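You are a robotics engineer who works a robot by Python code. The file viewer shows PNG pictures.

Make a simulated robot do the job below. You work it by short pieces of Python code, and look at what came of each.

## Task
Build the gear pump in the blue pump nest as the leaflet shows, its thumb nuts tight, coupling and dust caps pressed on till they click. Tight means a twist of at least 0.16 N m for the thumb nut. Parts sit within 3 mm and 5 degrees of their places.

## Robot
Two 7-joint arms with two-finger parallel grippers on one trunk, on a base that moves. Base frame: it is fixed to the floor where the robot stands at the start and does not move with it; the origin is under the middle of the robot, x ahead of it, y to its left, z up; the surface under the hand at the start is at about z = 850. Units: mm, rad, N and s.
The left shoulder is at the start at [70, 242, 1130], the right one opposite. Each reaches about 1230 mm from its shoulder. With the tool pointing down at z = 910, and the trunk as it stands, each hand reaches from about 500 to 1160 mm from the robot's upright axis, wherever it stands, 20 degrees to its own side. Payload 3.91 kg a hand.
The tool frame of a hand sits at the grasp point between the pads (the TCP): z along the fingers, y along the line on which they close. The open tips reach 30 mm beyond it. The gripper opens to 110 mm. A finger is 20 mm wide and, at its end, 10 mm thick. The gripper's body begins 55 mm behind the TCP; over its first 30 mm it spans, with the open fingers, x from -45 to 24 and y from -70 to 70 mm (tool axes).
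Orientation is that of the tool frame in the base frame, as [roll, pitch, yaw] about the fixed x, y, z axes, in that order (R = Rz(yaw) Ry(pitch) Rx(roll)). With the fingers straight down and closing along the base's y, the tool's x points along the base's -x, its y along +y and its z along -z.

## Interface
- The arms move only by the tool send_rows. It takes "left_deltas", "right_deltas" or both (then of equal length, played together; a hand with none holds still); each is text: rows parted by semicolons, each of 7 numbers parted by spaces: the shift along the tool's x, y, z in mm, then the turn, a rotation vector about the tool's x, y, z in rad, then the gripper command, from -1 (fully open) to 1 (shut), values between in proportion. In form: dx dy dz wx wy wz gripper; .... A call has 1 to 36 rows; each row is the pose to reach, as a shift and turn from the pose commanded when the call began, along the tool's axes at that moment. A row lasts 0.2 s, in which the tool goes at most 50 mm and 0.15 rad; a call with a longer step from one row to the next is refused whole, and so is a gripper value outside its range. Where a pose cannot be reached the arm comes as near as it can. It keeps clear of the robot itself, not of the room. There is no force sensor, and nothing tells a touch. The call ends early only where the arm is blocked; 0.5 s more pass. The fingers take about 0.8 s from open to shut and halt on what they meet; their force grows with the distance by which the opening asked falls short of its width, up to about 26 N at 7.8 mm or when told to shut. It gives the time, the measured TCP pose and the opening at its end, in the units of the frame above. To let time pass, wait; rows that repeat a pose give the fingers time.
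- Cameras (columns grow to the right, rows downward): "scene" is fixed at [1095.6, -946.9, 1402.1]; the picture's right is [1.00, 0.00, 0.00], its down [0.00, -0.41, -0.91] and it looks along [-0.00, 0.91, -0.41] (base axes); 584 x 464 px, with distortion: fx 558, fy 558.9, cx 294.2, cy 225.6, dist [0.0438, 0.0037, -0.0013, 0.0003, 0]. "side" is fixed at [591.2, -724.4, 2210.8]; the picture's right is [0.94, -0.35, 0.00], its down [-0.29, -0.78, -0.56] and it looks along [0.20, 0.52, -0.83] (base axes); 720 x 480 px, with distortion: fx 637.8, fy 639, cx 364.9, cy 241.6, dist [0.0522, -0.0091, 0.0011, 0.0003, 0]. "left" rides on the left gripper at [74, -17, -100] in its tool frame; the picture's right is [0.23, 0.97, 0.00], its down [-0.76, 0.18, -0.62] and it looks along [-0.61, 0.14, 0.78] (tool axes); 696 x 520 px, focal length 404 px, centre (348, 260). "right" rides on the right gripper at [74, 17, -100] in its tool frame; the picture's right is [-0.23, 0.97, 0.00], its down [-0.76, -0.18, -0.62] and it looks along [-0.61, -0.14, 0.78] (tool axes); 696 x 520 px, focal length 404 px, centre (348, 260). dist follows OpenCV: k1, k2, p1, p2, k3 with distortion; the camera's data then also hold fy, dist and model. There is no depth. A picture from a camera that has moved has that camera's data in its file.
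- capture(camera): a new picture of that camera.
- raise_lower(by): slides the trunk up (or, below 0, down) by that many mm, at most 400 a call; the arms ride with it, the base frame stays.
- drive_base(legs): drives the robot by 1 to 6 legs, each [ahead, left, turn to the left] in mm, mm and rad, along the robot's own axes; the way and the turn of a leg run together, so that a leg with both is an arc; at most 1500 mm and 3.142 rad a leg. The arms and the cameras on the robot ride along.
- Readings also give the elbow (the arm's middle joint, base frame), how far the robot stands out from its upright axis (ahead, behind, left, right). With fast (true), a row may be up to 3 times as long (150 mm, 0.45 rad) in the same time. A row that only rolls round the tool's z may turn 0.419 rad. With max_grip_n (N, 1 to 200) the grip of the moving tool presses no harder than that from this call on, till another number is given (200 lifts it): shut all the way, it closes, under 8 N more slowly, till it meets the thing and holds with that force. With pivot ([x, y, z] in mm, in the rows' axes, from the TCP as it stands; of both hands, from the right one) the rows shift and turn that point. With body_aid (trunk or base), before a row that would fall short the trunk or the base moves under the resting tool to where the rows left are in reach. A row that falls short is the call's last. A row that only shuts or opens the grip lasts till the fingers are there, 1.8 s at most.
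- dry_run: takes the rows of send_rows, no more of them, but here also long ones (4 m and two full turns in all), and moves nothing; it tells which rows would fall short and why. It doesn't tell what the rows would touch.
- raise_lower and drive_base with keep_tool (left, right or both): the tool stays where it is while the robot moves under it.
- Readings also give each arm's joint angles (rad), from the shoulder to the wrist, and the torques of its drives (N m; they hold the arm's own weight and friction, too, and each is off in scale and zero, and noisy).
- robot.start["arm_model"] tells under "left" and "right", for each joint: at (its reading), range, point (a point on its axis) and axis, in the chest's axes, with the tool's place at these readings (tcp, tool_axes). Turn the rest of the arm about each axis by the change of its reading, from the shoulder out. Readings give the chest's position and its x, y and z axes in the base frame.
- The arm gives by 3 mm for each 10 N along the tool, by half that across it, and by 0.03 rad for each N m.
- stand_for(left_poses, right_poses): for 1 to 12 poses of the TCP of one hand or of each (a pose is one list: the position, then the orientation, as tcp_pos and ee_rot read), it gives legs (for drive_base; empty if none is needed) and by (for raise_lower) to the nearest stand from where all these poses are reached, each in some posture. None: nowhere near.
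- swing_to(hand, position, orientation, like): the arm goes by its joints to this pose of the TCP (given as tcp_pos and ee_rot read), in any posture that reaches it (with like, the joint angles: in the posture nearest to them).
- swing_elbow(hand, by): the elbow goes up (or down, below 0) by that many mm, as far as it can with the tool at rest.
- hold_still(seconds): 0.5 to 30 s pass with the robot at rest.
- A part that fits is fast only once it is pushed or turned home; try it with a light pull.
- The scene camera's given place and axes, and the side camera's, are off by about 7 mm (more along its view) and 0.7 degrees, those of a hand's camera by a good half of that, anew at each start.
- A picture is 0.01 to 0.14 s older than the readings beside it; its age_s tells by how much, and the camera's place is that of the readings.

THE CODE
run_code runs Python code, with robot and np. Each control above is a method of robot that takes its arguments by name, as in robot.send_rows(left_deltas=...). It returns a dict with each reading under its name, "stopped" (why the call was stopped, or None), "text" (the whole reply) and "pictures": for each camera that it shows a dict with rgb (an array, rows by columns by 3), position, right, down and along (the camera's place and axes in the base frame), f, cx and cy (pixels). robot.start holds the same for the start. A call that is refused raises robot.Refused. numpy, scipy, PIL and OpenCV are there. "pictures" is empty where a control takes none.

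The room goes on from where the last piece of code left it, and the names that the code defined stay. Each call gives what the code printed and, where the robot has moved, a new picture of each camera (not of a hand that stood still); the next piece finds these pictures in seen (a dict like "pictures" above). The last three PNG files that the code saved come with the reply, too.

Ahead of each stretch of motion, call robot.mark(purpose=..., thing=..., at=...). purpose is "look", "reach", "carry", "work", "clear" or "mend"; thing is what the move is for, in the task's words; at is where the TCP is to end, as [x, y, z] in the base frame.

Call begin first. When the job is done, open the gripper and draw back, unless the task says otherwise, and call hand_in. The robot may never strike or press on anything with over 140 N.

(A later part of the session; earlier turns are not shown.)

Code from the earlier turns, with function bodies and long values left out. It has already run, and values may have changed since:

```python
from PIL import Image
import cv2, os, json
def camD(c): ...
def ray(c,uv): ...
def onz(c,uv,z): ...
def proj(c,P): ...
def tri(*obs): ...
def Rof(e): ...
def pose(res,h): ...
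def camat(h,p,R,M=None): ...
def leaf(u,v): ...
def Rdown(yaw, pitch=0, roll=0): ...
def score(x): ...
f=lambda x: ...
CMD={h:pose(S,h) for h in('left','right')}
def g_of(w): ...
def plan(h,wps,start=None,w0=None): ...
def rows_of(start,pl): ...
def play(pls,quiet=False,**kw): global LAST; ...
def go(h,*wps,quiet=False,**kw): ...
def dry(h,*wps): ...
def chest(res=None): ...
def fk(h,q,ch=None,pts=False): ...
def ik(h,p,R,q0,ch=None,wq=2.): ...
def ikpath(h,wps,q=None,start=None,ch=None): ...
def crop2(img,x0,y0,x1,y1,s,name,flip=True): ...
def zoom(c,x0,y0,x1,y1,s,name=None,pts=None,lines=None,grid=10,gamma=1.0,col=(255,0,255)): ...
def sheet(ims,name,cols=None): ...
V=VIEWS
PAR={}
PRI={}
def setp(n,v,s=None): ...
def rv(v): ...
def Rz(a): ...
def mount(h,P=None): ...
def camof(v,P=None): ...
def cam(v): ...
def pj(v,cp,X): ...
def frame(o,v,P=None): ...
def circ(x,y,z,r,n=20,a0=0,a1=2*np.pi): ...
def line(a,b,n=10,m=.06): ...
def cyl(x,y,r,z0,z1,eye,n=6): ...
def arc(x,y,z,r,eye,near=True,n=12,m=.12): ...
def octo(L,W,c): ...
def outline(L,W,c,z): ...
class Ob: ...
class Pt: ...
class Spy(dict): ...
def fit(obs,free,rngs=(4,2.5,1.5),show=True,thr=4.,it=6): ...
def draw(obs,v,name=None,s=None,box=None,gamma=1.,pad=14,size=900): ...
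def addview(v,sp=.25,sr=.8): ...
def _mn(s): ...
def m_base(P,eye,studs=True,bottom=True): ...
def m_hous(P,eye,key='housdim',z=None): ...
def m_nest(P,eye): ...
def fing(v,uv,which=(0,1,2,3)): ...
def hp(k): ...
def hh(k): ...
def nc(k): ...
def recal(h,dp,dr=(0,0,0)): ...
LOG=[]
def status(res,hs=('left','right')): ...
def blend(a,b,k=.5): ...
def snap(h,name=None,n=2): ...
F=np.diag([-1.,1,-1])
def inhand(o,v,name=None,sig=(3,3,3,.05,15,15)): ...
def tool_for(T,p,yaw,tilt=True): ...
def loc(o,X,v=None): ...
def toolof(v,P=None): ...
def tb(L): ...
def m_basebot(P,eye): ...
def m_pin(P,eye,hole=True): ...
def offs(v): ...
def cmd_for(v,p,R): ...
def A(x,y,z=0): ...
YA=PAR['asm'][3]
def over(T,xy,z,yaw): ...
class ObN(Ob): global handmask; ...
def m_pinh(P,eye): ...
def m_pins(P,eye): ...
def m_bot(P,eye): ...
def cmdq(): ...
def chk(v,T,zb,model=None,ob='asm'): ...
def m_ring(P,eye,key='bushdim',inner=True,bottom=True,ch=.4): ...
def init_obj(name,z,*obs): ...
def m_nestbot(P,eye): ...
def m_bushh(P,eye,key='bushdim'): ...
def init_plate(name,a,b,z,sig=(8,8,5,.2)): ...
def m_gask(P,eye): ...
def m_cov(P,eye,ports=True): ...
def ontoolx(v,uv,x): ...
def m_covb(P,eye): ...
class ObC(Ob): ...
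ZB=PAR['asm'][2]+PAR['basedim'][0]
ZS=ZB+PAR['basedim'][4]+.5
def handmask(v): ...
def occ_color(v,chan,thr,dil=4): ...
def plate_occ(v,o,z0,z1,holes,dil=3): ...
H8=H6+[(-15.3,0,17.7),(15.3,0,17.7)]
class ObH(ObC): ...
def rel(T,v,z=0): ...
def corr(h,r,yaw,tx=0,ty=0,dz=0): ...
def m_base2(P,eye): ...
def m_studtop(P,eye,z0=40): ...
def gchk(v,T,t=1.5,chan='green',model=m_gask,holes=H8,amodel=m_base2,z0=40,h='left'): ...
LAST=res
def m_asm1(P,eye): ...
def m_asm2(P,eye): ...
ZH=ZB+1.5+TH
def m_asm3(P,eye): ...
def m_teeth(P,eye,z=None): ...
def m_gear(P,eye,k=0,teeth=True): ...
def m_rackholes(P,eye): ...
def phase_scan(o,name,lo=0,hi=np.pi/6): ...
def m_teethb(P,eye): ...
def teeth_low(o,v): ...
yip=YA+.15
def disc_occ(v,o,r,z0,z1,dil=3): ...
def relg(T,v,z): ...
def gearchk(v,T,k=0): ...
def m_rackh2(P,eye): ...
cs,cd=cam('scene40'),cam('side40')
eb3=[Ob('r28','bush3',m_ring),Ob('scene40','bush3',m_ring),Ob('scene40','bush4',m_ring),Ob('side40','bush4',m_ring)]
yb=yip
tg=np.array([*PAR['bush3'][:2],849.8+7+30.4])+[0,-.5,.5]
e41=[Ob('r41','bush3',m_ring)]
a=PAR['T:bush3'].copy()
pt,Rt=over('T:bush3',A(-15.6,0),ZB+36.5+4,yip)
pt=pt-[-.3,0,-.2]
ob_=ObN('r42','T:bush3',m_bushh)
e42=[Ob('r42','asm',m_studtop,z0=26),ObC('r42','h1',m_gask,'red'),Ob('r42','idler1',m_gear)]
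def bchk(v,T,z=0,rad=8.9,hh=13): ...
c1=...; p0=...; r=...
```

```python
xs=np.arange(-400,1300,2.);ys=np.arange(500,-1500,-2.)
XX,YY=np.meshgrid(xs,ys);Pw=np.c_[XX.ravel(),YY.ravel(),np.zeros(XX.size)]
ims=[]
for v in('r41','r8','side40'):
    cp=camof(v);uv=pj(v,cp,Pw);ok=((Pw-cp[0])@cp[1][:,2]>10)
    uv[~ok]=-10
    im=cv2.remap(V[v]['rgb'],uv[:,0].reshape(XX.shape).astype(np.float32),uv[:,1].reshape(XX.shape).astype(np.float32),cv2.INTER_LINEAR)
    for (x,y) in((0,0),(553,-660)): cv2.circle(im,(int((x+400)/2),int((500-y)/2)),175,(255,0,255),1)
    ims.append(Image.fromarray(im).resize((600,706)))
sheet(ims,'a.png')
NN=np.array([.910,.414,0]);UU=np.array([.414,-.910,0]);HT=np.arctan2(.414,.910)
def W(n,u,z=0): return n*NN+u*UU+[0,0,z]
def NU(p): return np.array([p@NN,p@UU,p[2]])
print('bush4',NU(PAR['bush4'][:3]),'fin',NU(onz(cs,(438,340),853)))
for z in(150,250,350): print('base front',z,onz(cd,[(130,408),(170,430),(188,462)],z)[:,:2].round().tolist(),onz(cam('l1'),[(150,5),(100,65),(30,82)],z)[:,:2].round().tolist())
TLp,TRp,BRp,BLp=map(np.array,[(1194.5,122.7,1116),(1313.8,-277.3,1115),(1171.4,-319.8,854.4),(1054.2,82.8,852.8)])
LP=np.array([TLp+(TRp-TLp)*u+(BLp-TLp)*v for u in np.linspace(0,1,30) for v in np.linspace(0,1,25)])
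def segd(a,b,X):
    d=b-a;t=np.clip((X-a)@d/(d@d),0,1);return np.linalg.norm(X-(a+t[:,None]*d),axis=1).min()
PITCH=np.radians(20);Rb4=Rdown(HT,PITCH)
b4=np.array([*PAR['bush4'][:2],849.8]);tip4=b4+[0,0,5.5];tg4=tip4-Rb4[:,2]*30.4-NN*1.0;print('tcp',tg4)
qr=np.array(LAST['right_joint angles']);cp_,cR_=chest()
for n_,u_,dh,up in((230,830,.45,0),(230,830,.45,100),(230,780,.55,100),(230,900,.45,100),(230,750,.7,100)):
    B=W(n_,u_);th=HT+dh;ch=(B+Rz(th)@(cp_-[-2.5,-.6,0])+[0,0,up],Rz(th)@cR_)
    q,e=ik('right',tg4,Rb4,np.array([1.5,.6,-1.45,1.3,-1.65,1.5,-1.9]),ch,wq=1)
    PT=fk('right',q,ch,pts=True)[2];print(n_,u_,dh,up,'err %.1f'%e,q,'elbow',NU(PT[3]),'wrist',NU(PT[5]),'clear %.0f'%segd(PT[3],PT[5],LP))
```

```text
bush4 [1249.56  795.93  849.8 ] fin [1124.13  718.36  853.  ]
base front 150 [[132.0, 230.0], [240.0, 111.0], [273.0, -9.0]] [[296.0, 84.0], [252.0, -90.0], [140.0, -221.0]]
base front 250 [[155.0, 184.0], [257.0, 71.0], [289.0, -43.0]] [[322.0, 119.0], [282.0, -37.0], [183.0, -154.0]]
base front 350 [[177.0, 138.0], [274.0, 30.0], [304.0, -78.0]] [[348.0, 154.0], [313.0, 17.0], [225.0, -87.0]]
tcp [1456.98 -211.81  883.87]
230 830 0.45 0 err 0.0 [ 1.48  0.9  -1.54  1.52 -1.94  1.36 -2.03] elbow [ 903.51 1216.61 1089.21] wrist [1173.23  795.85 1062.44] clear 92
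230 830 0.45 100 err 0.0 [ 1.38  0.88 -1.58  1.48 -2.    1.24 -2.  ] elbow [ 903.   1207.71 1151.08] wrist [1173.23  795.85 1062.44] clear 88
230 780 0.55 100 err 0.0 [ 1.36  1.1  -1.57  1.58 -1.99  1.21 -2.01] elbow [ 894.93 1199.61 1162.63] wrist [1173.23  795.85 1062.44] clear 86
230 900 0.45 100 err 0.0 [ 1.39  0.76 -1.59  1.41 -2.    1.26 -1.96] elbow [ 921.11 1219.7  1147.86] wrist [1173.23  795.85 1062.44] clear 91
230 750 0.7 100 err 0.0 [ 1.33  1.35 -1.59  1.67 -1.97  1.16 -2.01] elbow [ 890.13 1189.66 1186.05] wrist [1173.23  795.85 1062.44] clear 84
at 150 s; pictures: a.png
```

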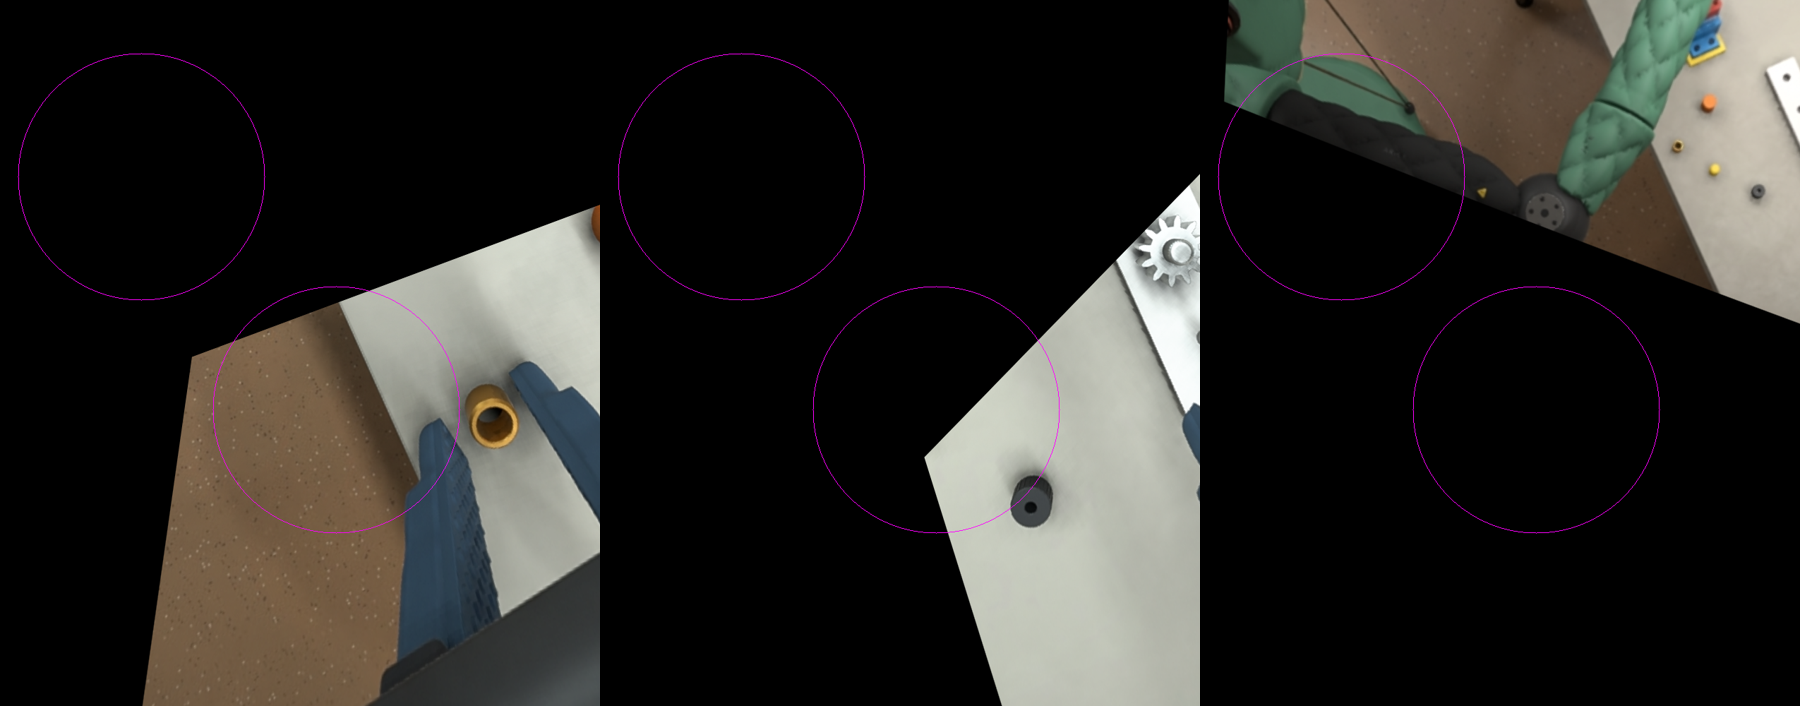

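```python
B1=W(240,830);TH1=HT+.45;B0=np.array([-2.5,-.6,0]);TH0=-.001
def rel2now(p,R): M=Rz(TH0-TH1);return B0+M@(np.array(p)-B1),M@R
pk,Rk=rel2now(W(1160,1010,985),Rb4);print(pk)
pk[2]=1000
wk=[dict(p=[815,-100,1035]),dict(p=pk,R=Rk,w=32)]
d=dry('right',*wk)
assert 'every row' in d['text']
robot.mark(purpose='clear',thing='bush',at=list(map(float,pk)))
res=go('right',*wk)
c=snap('right','r46',2)
e18l=[ObC('l18','gask2',m_gask,'green'),Ob('l18','cover',m_cov)]
fit(e18l,['v_l18'],rngs=(4,2,1.5));print(offs('l18')[0])
g=PAR['gask2'];tg=np.array([g[0],g[1],891.2])+Rz(g[3])@[0,-.5,0]-[.1,-.6,.3]
robot.mark(purpose='reach',thing='gasket',at=list(map(float,tg)))
res=go('left',dict(p=tg+[0,0,40],R=Rdown(g[3]),w=67,v=25,hold=1))
c=snap('left','l19',3)
e19l=[ObC('l19','gask2',m_gask,'green'),Ob('l19','cover',m_cov)]
fit(e19l,['v_l19'],rngs=(5,3,1.5));inhand('gask2','l19');inhand('cover','l19');print(PAR['T:gask2'],PAR['T:cover'])
```

```text
[ 746.87 -563.46  985.  ]
every row is in reach
right t=154.3 pos [ 746.6 -563.1  997.2] err [-0.27  0.36 -2.8 ] rot err mrad [ 3.5  -0.52 -1.37] w 31.6 q [ 1.52  1.33 -1.4   1.87 -1.84  1.49 -2.15]
v_l18 [-0.283, -0.114, -0.113, -0.734, -0.066, -1.369] +- [0.15, 0.14, 0.12, 1.07, 1.24, 0.61]
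l18/gask2 n212 0.17 | l18/cover n146 0.12
[-0.02 -0.74 -0.51]
left t=156.5 pos [676.3 375.5 930.3] err [-0.77  2.44 -0.6 ] rot err mrad [ 3.4   2.18 -0.01] w 66.8 q [ 1.41  1.17 -1.38  2.03  1.53 -1.64 -0.29]
v_l19 [0.313, -0.353, -0.995, 0.203, 0.275, -1.926] +- [0.07, 0.07, 0.08, 0.89, 1.13, 0.53]
l19/gask2 n206 0.19 | l19/cover n123 0.25
[  1.56   0.09 -64.59   0.     0.46  -2.3 ] [  1.29  80.05 -44.05   0.     0.46  -2.3 ]
at 156 s; pictures: scene, right, left, side
```

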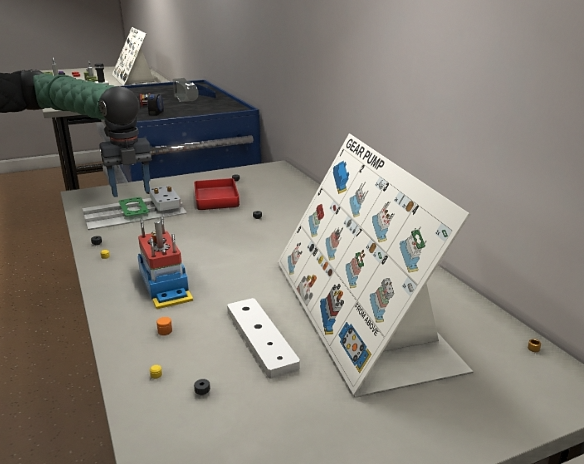

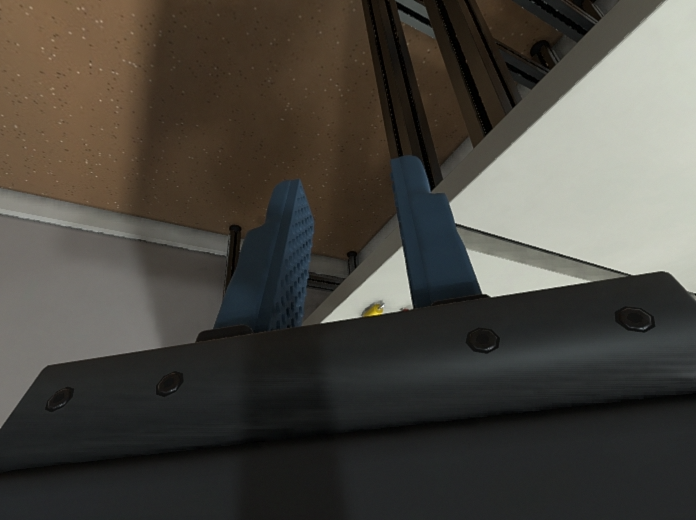

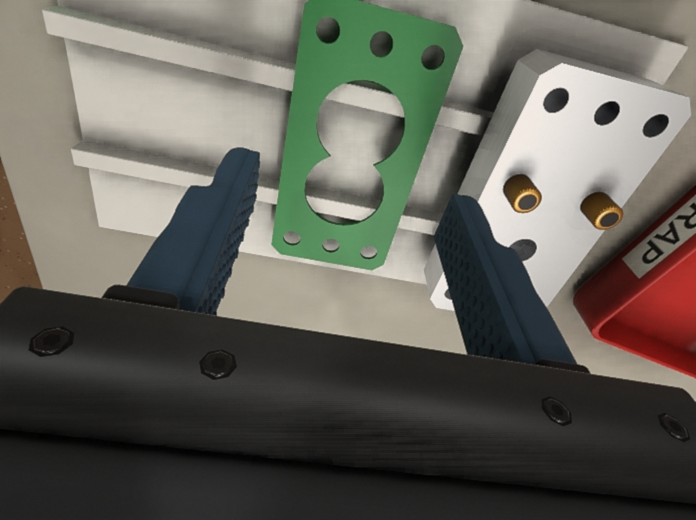

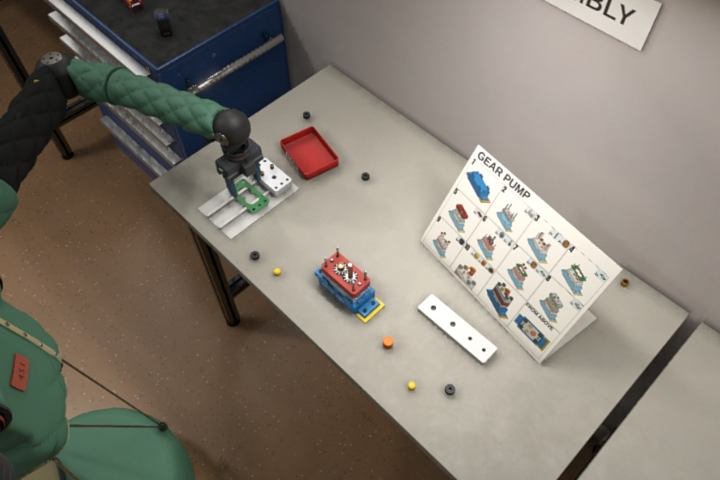

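```python
a=PAR['T:gask2'].copy();p0,R0=CMD['left']
res=go('left',dict(p=p0+R0@F@[a[0]*.7,a[1],0]+[0,0,a[2]+26.2],v=14,hold=1),dict(w=0,hold=1))
c=snap('left','l20',3)
setp('T:gask2',[0.5,0,-26.2,0,0,0],(3,3,3,.05,15,15))
o=ObC('l20','T:gask2',m_gask,'green');fit([o],['T:gask2'],rngs=(6,3,1.5))
assert 54<LAST['left_grip_width']<59
pt,Rt=tool_for('T:gask2',[*A(0.1,-.2)[:2],ZS+1.5+5],YA);pt=pt-[.6,-.3,.4];print(pt)
robot.mark(purpose='carry',thing='gasket',at=[float(pt[0]),float(pt[1]),960.])
p0,R0=CMD['left']
res=go('left',dict(p=p0+[0,0,35],v=15),dict(p=p0+[15,-40,125]),dict(p=pt+[-18,42,36],R=Rt),dict(p=pt+[0,0,24],v=20),dict(p=pt,v=10,hold=3))
def gchk2(v,T,t=1.5,z0=26,extra=True):
    c=snap('left',v,3)
    o=ObH(v,T,m_gask,'green');fit([o],[T],rngs=(4,2,1.5),show=False);print(T,PAR[T])
    V[v]['occ']=plate_occ(v,T,-t,0,H8)
    e=[Ob(v,'asm',m_studtop,z0=26),ObC(v,'h1',m_gask,'red'),Ob(v,'drive1',m_teeth)]+([ObN(v,'asm',m_studtop,z0=z0)] if z0 else [])
    fit(e,['v_'+v],rngs=(4,2,1.5),show=False);print('off',offs(v)[0]);r,yaw,tl=rel(T,v,-t);return e,r,yaw
e21l,r,yaw=gchk2('l21','T:gask2',z0=0)
draw(e21l,'l21','a.png',box=(250,0,520,330),size=1300)
```

```text
left t=158.6 pos [676.8 372.9 893.5] err [-0.8   0.8   0.99] rot err mrad [-2.39  2.87 -1.02] w 56.8 q [ 1.38  1.17 -1.41  2.02  1.49 -1.58 -0.3 ]
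T:gask2 [-0.238, -0.058, -28.037, -0.001, -1.408, -7.36] +- [0.04, 0.03, 0.11, 0.0, 3.46, 1.87]
l20/T:gask2 n193 0.22
[ 826.46   16.96 1001.26]
left t=163.1 pos [ 826.9   15.3 1000.6] err [ 0.44 -1.66 -0.66] rot err mrad [0.24 1.01 2.42] w 56.8 q [ 1.55  0.46 -1.41  1.59  1.55 -1.73 -0.01]
T:gask2 [ -0.24  -0.05 -28.    -0.    -1.68  -7.01]
off [-0.08 -1.86 -0.71]
l21 T:gask2 in asm [ 1.26 -1.49 63.8 ] yaw mrad 1.3 tilt [-0.19  1.15]
at 163 s; pictures: scene, left, side, a.png
```

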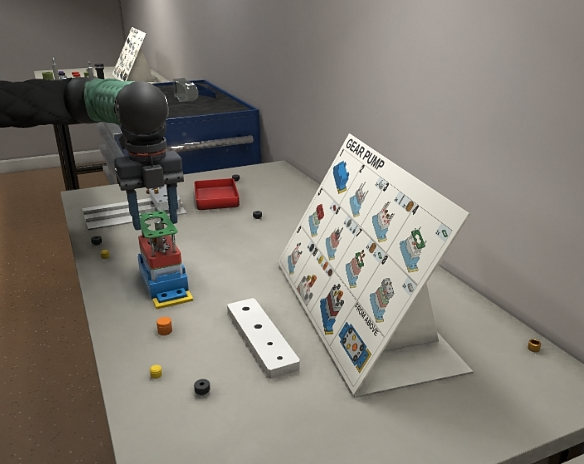

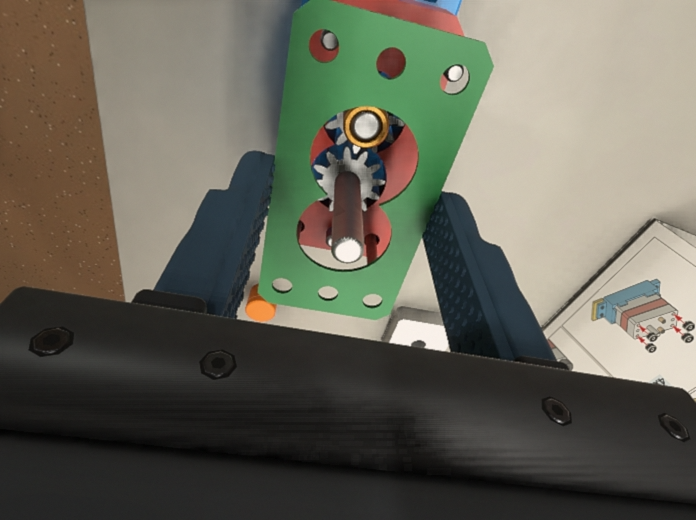

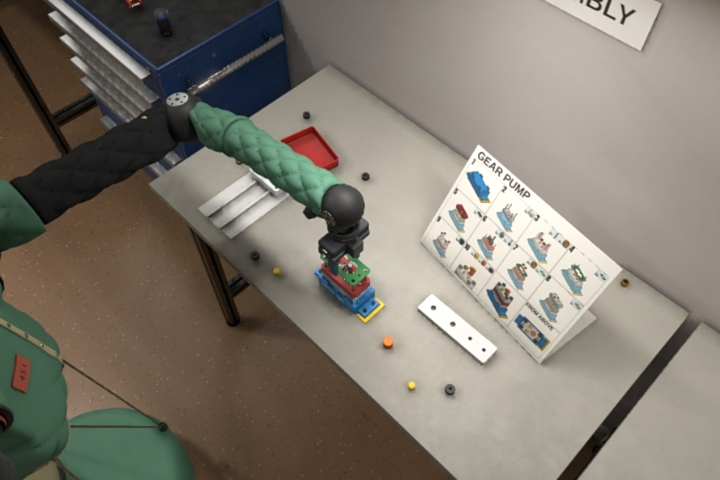

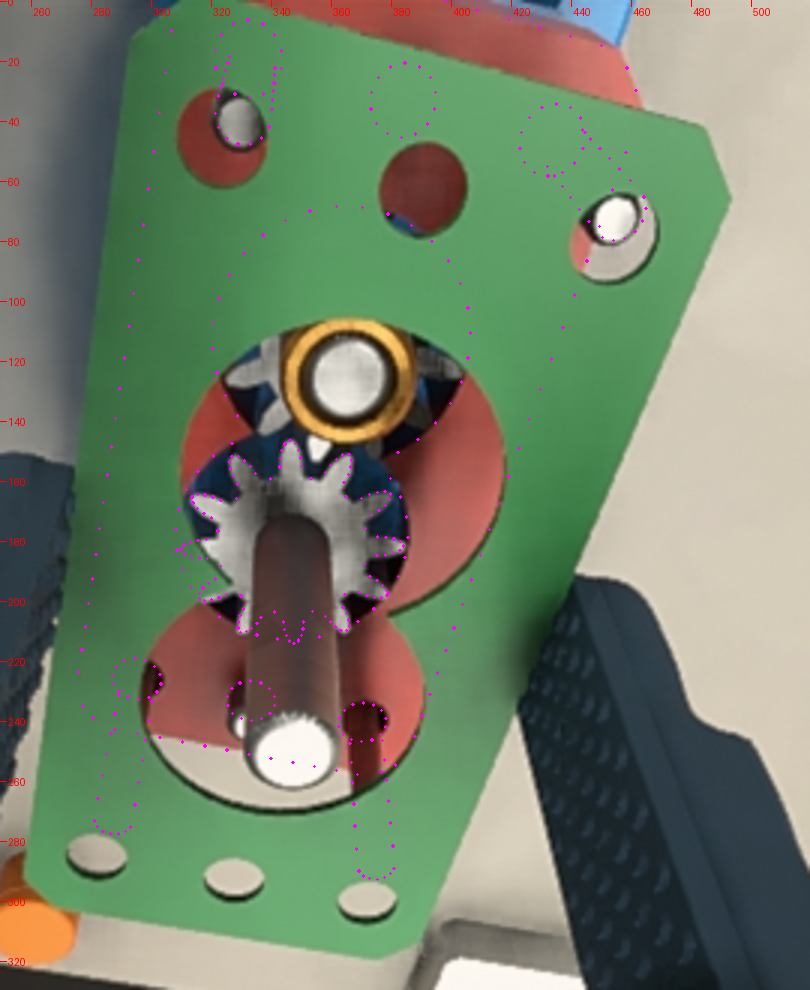

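```python
c1=corr('left',[.9,-1.3],yaw-.002,dz=-.5)
res=go('left',dict(**c1,n=1,hold=1),dict(p=c1['p']+[0,0,-8],v=4),dict(p=c1['p']+[0,0,-31.2],v=8,hold=3));cmdq()
e22l,r,yaw=gchk2('l22','T:gask2',z0=40)
draw(e22l,'l22','a.png',box=(250,0,520,330),size=1300)
```

```text
left t=165.6 pos [827.8  18.1 969.2] err [ 0.53 -0.22 -0.36] rot err mrad [0.24 1.01 1.68] w 56.8 q [ 1.53  0.46 -1.43  1.59  1.52 -1.69 -0.02]
torques [53.95  0.79 20.12 -0.29  0.17 -0.19  0.08] [54.42  0.8  20.78  0.1   0.15 -0.27  0.02]
T:gask2 [ -0.24  -0.07 -28.01  -0.    -2.1   -7.87]
off [-0.04 -0.79  0.61]
l22 T:gask2 in asm [-0.61  0.23 33.4 ] yaw mrad 0.6 tilt [-0.78  2.99]
at 166 s; pictures: scene, left, side, a.png
```

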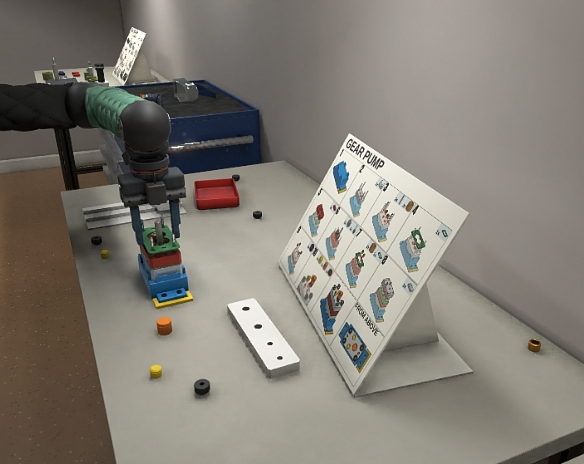

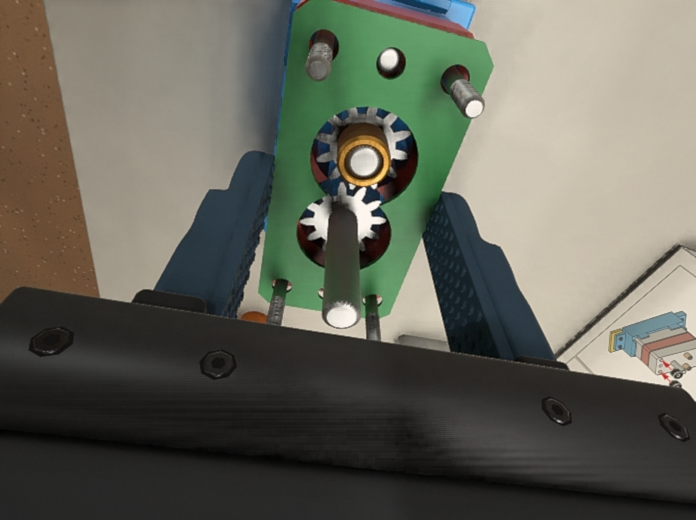

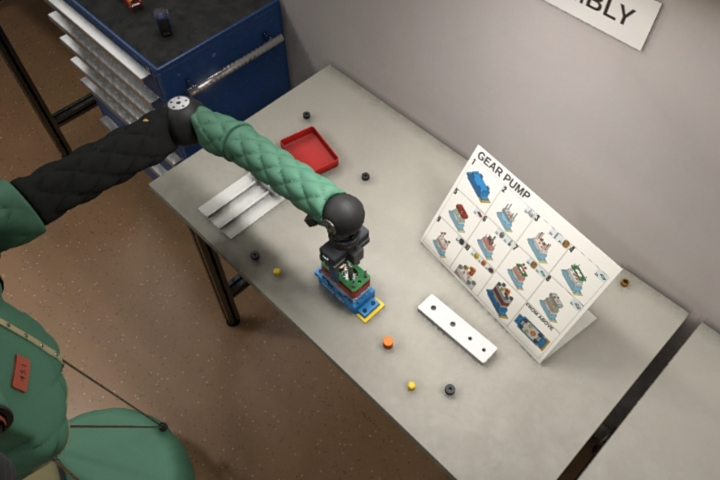

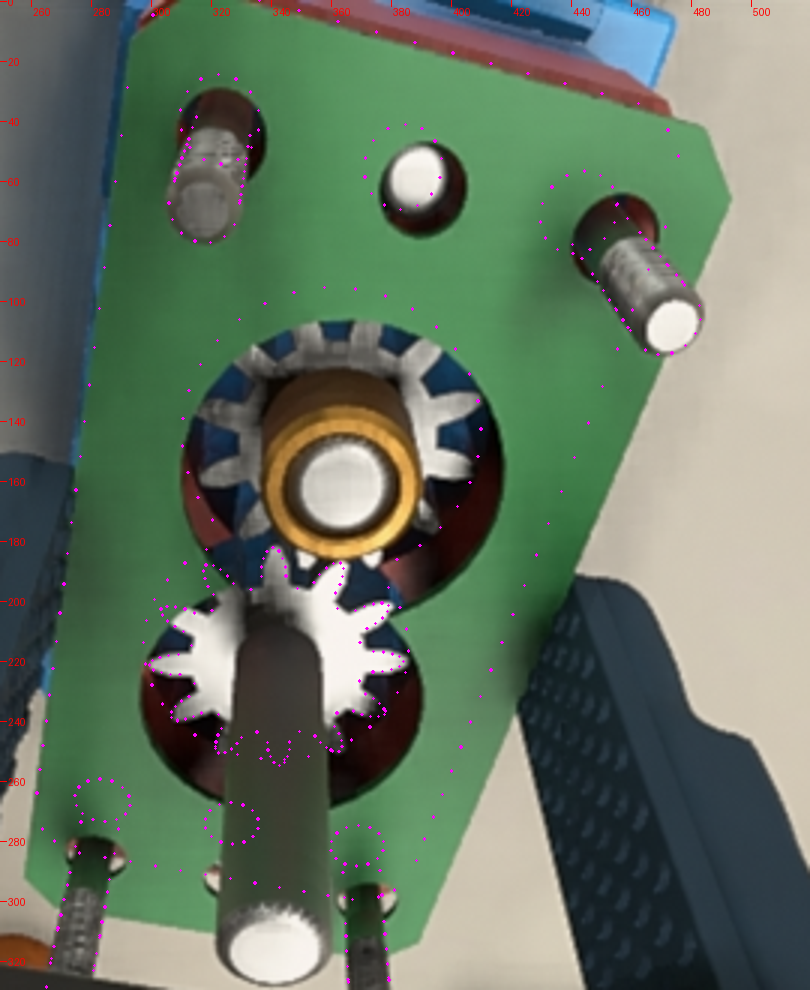

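```python
pn=loc('asm',onz(cam('l22'),(388.5,57),ZB+28.9));print(pn)
c1=corr('left',r,yaw-.001,tx=.1,ty=-.15,dz=-.8)
res=go('left',dict(**c1,n=1,hold=1),dict(p=c1['p']+[0,0,-8.7],v=2.5,hold=2));cmdq()
e23l,r,yaw=gchk2('l23','T:gask2',z0=30)
draw(e23l,'l23','a.png',box=(250,0,520,330),size=1000)
```

```text
[-46.9    0.    52.46]
left t=167.5 pos [827.5  16.9 959.7] err [ 0.28 -0.62 -0.36] rot err mrad [-1.58  0.17  1.31] w 56.8 q [ 1.52  0.46 -1.43  1.59  1.52 -1.69 -0.02]
torques [54.42  0.8  20.78  0.1   0.15 -0.27  0.02] [53.75  1.2  20.23  0.17  0.09 -0.27  0.03]
T:gask2 [ -0.24  -0.08 -27.94  -0.    -3.06  -7.8 ]
off [ 0.29 -0.89  0.48]
l23 T:gask2 in asm [ 0.36  0.11 23.86] yaw mrad 0.6 tilt [-1.86  3.42]
at 168 s; pictures: scene, left, side, a.png
```

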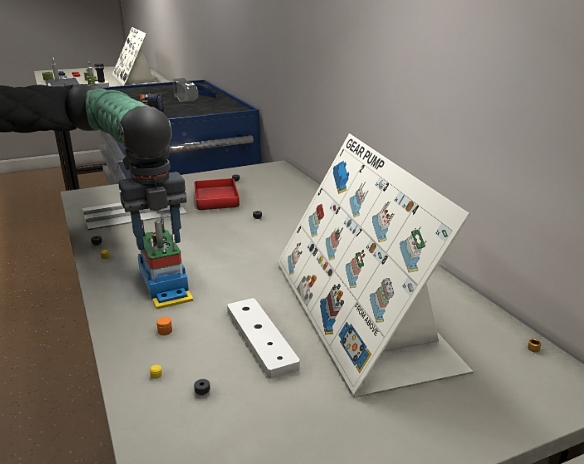

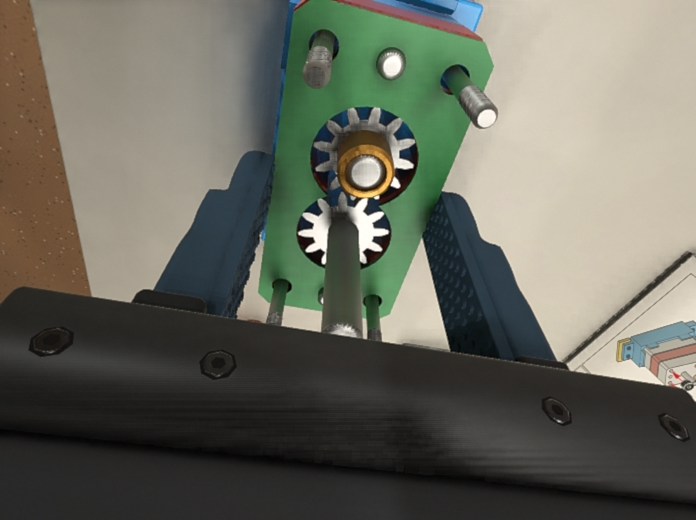

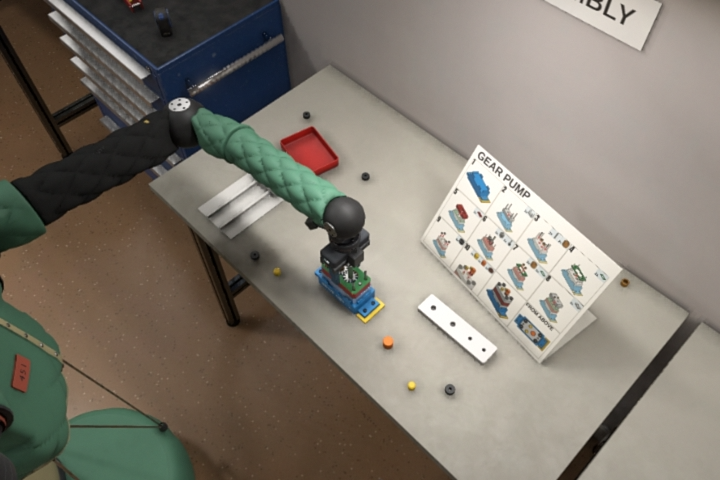

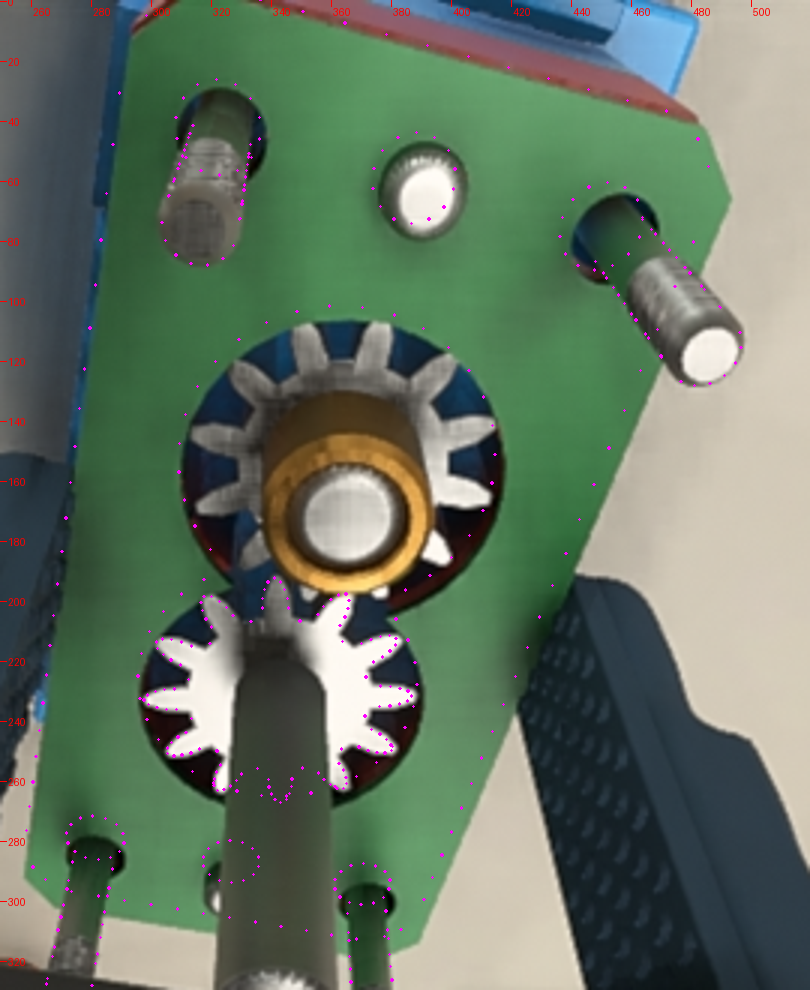

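```python
p0,R0=CMD['left']
robot.mark(purpose='clear',thing='gasket',at=[720.,400.,1060.])
res=go('left',dict(p=p0+[0,0,-1.],n=1),dict(w=72,n=1,hold=1),dict(p=p0+[0,0,72],v=30,hold=1))
c=snap('left','l24',3);snap('scene','scene_l24',3)
setp('g2',[*A(0.3,-.3)[:2],ZH+1.5,YA,0,0],[1,1,2,.02,20,20])
e24l=[Ob('l24','asm',m_studtop,z0=26),Ob('l24','drive1',m_teeth),ObC('l24','g2',m_gask,'green'),ObC('scene_l24','g2',m_gask,'green')]
fit(e24l,['v_l24','g2'],rngs=(4,2,1.5));print(loc('asm',PAR['g2'][:3])-[0,0,PAR['basedim'][0]])
sheet([draw(e24l,'l24',box=(270,0,470,270),size=1000),zoom(V['scene_l24'],130,205,190,275,12)],'a.png')
res=go('left',dict(p=[795,100,1045]),dict(p=[720,400,1060],w=72))
c=snap('left','l25',3)
```

```text
left t=169.7 pos [ 825.1   18.1 1031.3] err [-2.12  0.58 -0.76] rot err mrad [-0.26  2.09  1.32] w 71.9 q [ 1.59  0.46 -1.4   1.58  1.58 -1.75 -0.01]
v_l24 [-0.317, -1.25, 0.568, -0.482, 1.49, -0.21] +- [0.13, 0.13, 0.18, 1.33, 1.32, 0.91]
g2 [827.076, 17.191, 930.967, -1.142, -0.406, 9.589] +- [0.07, 0.08, 0.16, 0.0, 3.69, 5.58]
l24/asm n76 0.53 | l24/drive1 n107 0.37 | l24/g2 n175 0.18 | scene_l24/g2 n187 0.43
[ 0.07  0.05 23.72]
left t=172.6 pos [ 719.8  398.8 1058.7] err [-0.2 -1.2 -1.3] rot err mrad [-0.26  2.09  1.32] w 71.9 q [ 1.59  1.12 -1.33  1.89  1.65 -1.81 -0.36]
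at 173 s; pictures: scene, left, side, a.png
```

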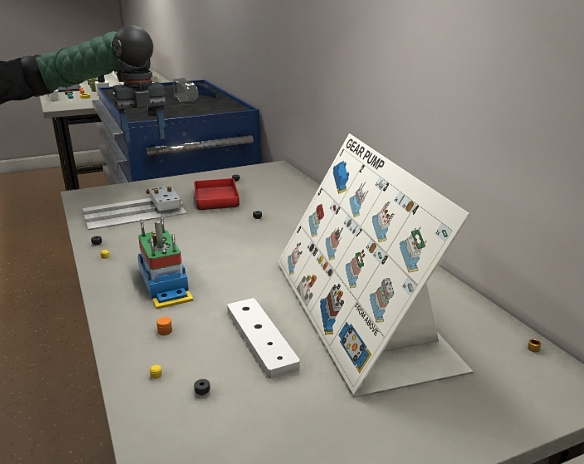

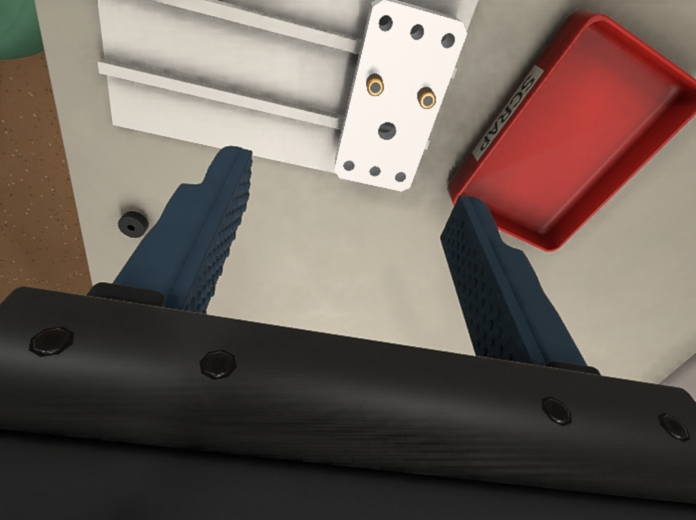

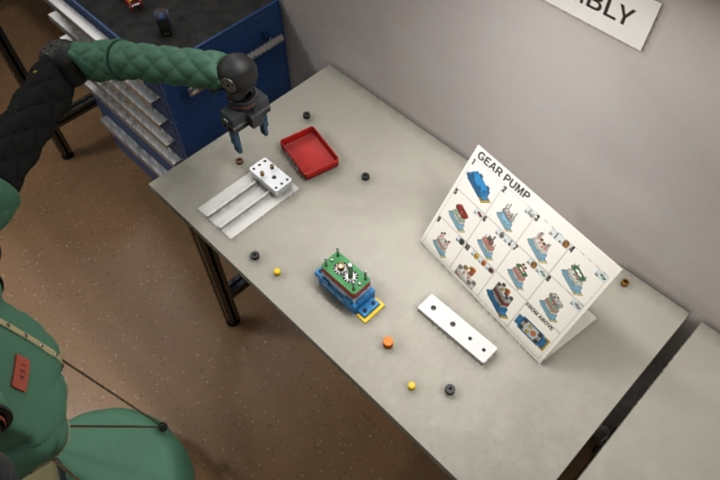

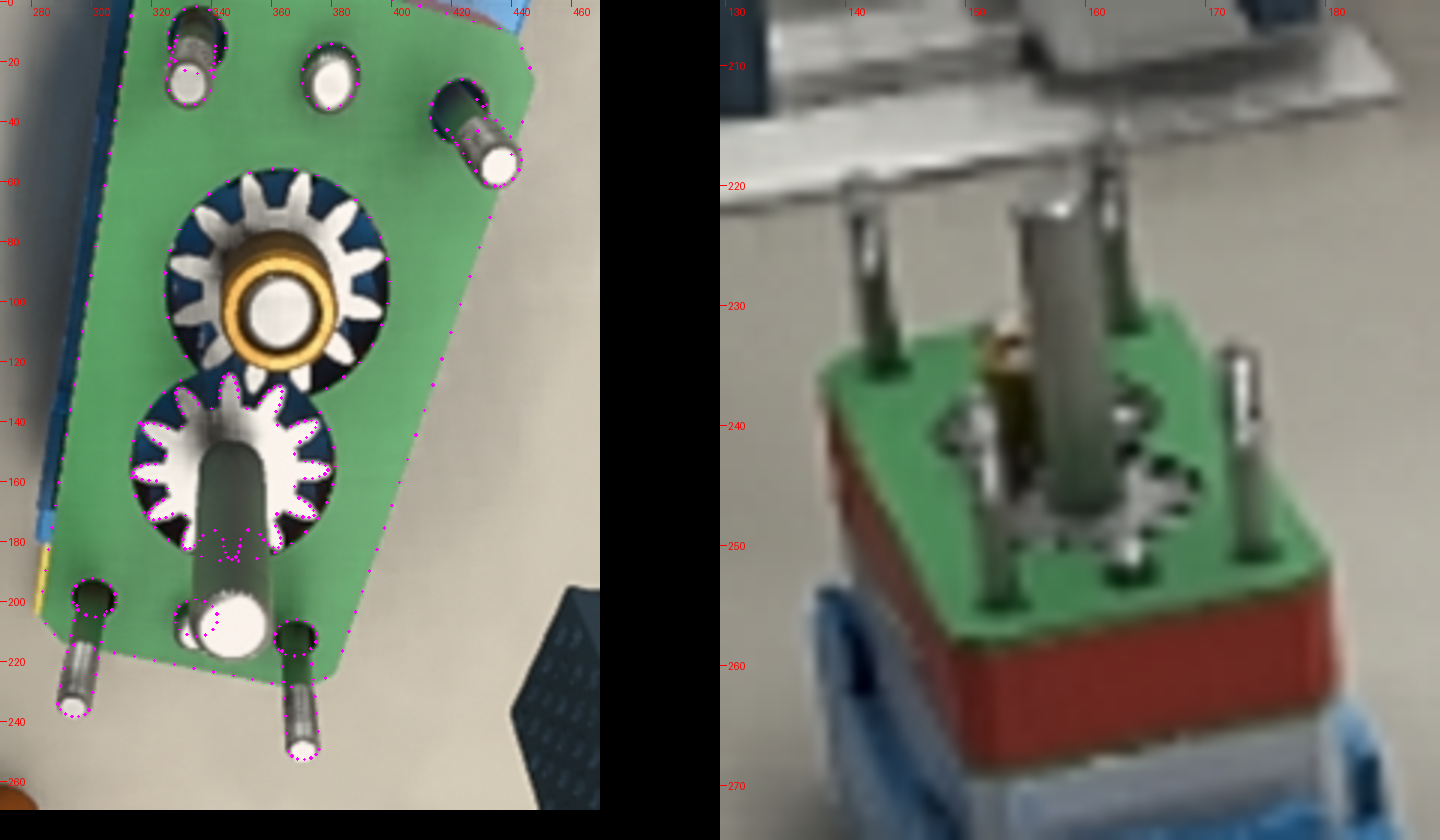

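```python
print('thing on next table',NU(onz(cam('r46'),(373,312),860)),NU(onz(cam('r46'),(407,309),860)),'legs',NU(onz(cam('r46'),(234,227),0)),NU(onz(cam('r46'),(540,48),0)))
dth=TH1-TH0;D=Rz(-TH0)@(B1-B0);al=Rz(-dth/2)@D/(np.sin(dth/2)/(dth/2));print(D,al,dth)
pts=dict(rh=CMD['right'][0],re=np.array(LAST['right_elbow']),lh=CMD['left'][0],le=np.array(LAST['left_elbow']))
PTr=fk('right',LAST['right_joint angles'],pts=True)[2];pts['rw']=PTr[5]+[10,3,-8]
for s in np.linspace(0,1,7):
    t_=dth*s;b=B0+(Rz(t_/2)@al*s*(np.sinc(t_/2/np.pi)))
    w_={k:b+Rz(t_)@(p-B0) for k,p in pts.items()}
    print('%.2f'%s,'base',NU(b)[:2].round(),*[(k,NU(p).round().tolist()) for k,p in w_.items()],'clear %.0f %.0f'%(segd(w_['rh'],w_['rw'],LP),segd(w_['re'],w_['rw'],LP)))
zoom(V['r46'],280,200,696,330,4,'a.png')
```

```text
thing on next table [ 652.6  1127.11  860.  ] [ 689.95 1105.2   860.  ] legs [ 677.12 2172.39    0.  ] [1251.52 1026.68    0.  ]
[ 565.18 -654.78    0.  ] [ 240.96 -860.27    0.  ] 0.8779586189425886
0.00 base [-3. -0.] ('rh', [446.0, 822.0, 1000.0]) ('re', [-100.0, 786.0, 1122.0]) ('lh', [821.0, -66.0, 1060.0]) ('le', [604.0, -509.0, 1134.0]) ('rw', [405.0, 774.0, 1172.0]) clear 514 621
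0.17 base [-15. 148.] ('rh', [550.0, 896.0, 1000.0]) ('re', [4.0, 941.0, 1122.0]) ('lh', [790.0, -37.0, 1060.0]) ('le', [512.0, -444.0, 1134.0]) ('rw', [501.0, 855.0, 1172.0]) clear 432 541
0.33 base [ -5. 296.] ('rh', [662.0, 954.0, 1000.0]) ('re', [129.0, 1078.0, 1122.0]) ('lh', [765.0, -4.0, 1060.0]) ('le', [430.0, -366.0, 1134.0]) ('rw', [609.0, 921.0, 1172.0]) clear 360 463
0.50 base [ 27. 442.] ('rh', [782.0, 995.0, 1000.0]) ('re', [273.0, 1195.0, 1122.0]) ('lh', [744.0, 32.0, 1060.0]) ('le', [360.0, -277.0, 1134.0]) ('rw', [724.0, 970.0, 1172.0]) clear 299 386
0.67 base [ 79. 581.] ('rh', [907.0, 1018.0, 1000.0]) ('re', [432.0, 1291.0, 1122.0]) ('lh', [729.0, 71.0, 1060.0]) ('le', [304.0, -179.0, 1134.0]) ('rw', [846.0, 1002.0, 1172.0]) clear 254 314
0.83 base [151. 711.] ('rh', [1034.0, 1023.0, 1000.0]) ('re', [604.0, 1362.0, 1122.0]) ('lh', [719.0, 112.0, 1060.0]) ('le', [262.0, -73.0, 1134.0]) ('rw', [971.0, 1016.0, 1172.0]) clear 232 252
1.00 base [241. 829.] ('rh', [1160.0, 1009.0, 1000.0]) ('re', [784.0, 1407.0, 1122.0]) ('lh', [716.0, 154.0, 1060.0]) ('le', [237.0, 37.0, 1134.0]) ('rw', [1097.0, 1011.0, 1172.0]) clear 217 223
at 173 s; pictures: a.png
```

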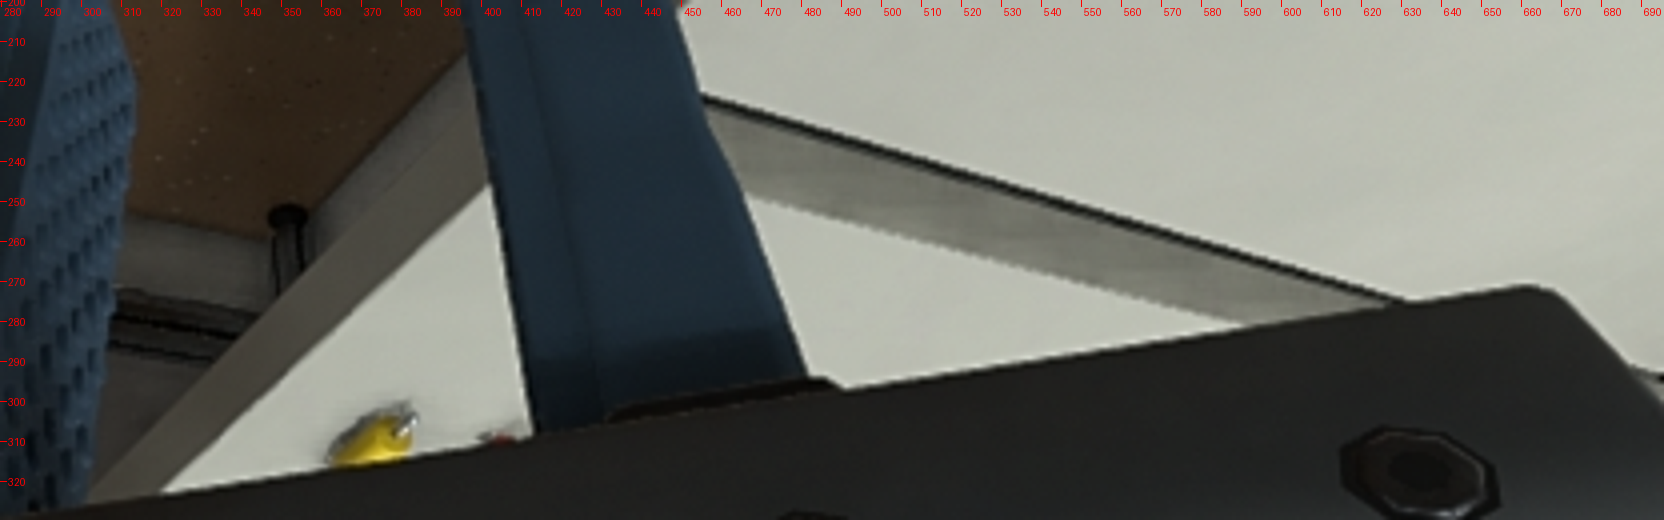

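```python
def basepose(res): 
    x,y,t=res['robot x, y, heading'];return np.array([x,y,0.]),t
def drive(legs,**kw):
    global LAST
    b0,t0=basepose(LAST)
    res=robot.drive_base(legs=[list(map(float,l)) for l in legs],**kw);LAST=res
    b1,t1=basepose(res);M=Rz(t1-t0)
    for h in CMD:
        p,R=CMD[h];CMD[h]=(b1+M@(p-b0),M@R)
    status(res);print('base',b1,t1,NU(b1));return res
robot.mark(purpose='reach',thing='bush',at=list(map(float,tg4)))
s=.45
res=drive([[al[0]*s,al[1]*s,dth*s]])
print('expected',B0+Rz(dth*s/2)@al*s*np.sinc(dth*s/2/np.pi))
c=snap('right','r47',2)
```

```text
left t=175.3 pos [ 693.4  285.6 1058.5] err [-1.32 -1.52 -1.5 ] rot err mrad [-2.39  0.35 -2.68] w 71.9 q [ 1.59  1.12 -1.33  1.89  1.65 -1.81 -0.36]
right t=175.3 pos [1088.6 -593.6  998.7] err [-5.17 -3.38 -1.3 ] rot err mrad [ 3.32 -1.12 -7.36] w 31.6 q [ 1.55  1.33 -1.42  1.87 -1.83  1.49 -2.15]
base [ 184.6 -362.7    0. ] 0.398 [ 17.83 406.48   0.  ]
expected [ 178.62 -356.58    0.  ]
at 175 s; pictures: scene, right, left, side
```

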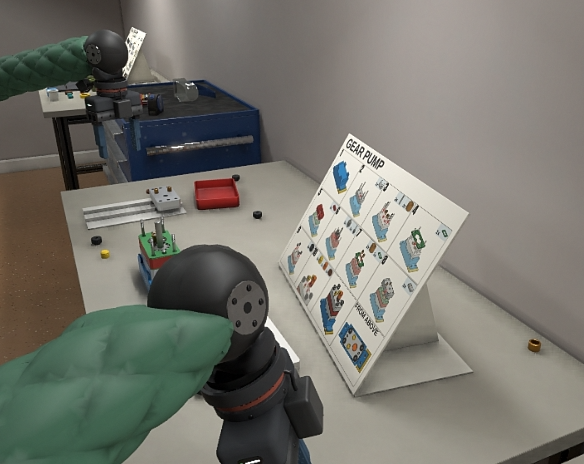

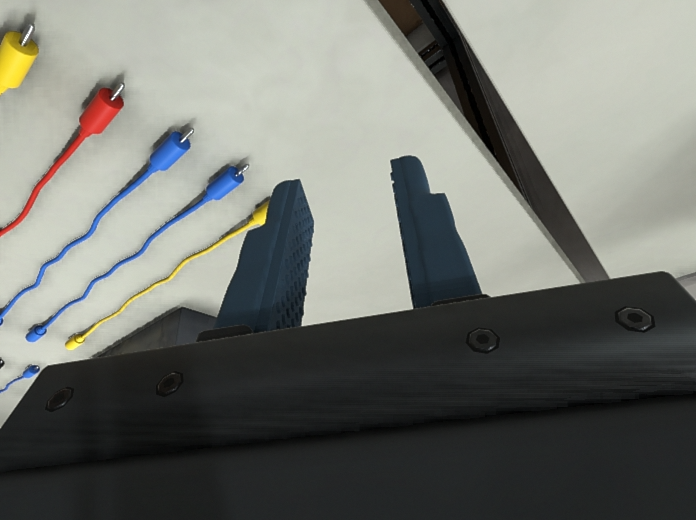

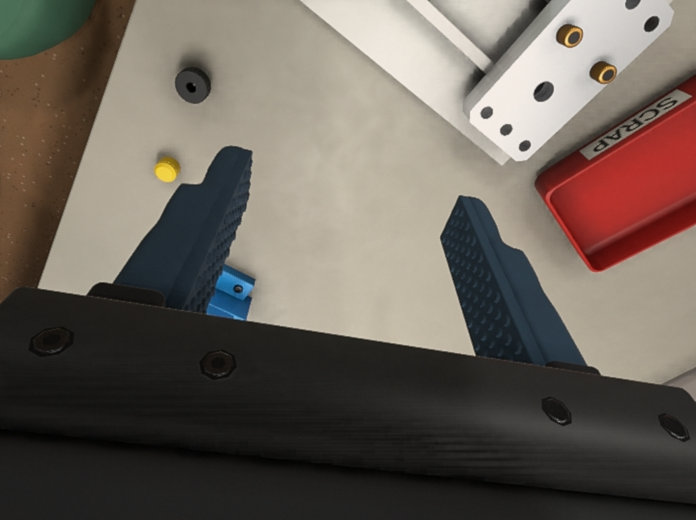

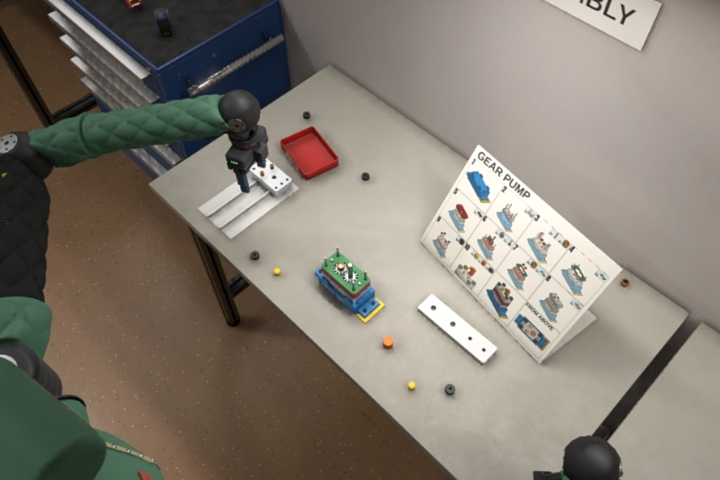

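```python
V['r47']['tool']=V['r47']['read']
c47=cam('r47')
for uv in((182,307),(92,357),(215,316),(250,325),(305,322),(400,306),(600,279),(378,10),(583,280),(72,342),(30,370)): print(uv,NU(onz(c47,uv,850)))
zoom(V['r47'],0,270,330,400,5,'a.png',gamma=.6)
```

```text
(182, 307) [ 881.86 1351.67  850.  ]
(92, 357) [ 876.27 1584.75  850.  ]
(215, 316) [ 925.67 1348.83  850.  ]
(250, 325) [ 976.93 1343.97  850.  ]
(305, 322) [1026.51 1289.29  850.  ]
(400, 306) [1084.61 1172.36  850.  ]
(600, 279) [1213.68  957.27  850.  ]
(378, 10) [766.86 974.71 850.  ]
(583, 280) [1199.19  973.88  850.  ]
(72, 342) [ 832.65 1539.96  850.  ]
(30, 370) [ 831.56 1695.68  850.  ]
at 175 s; pictures: a.png
```

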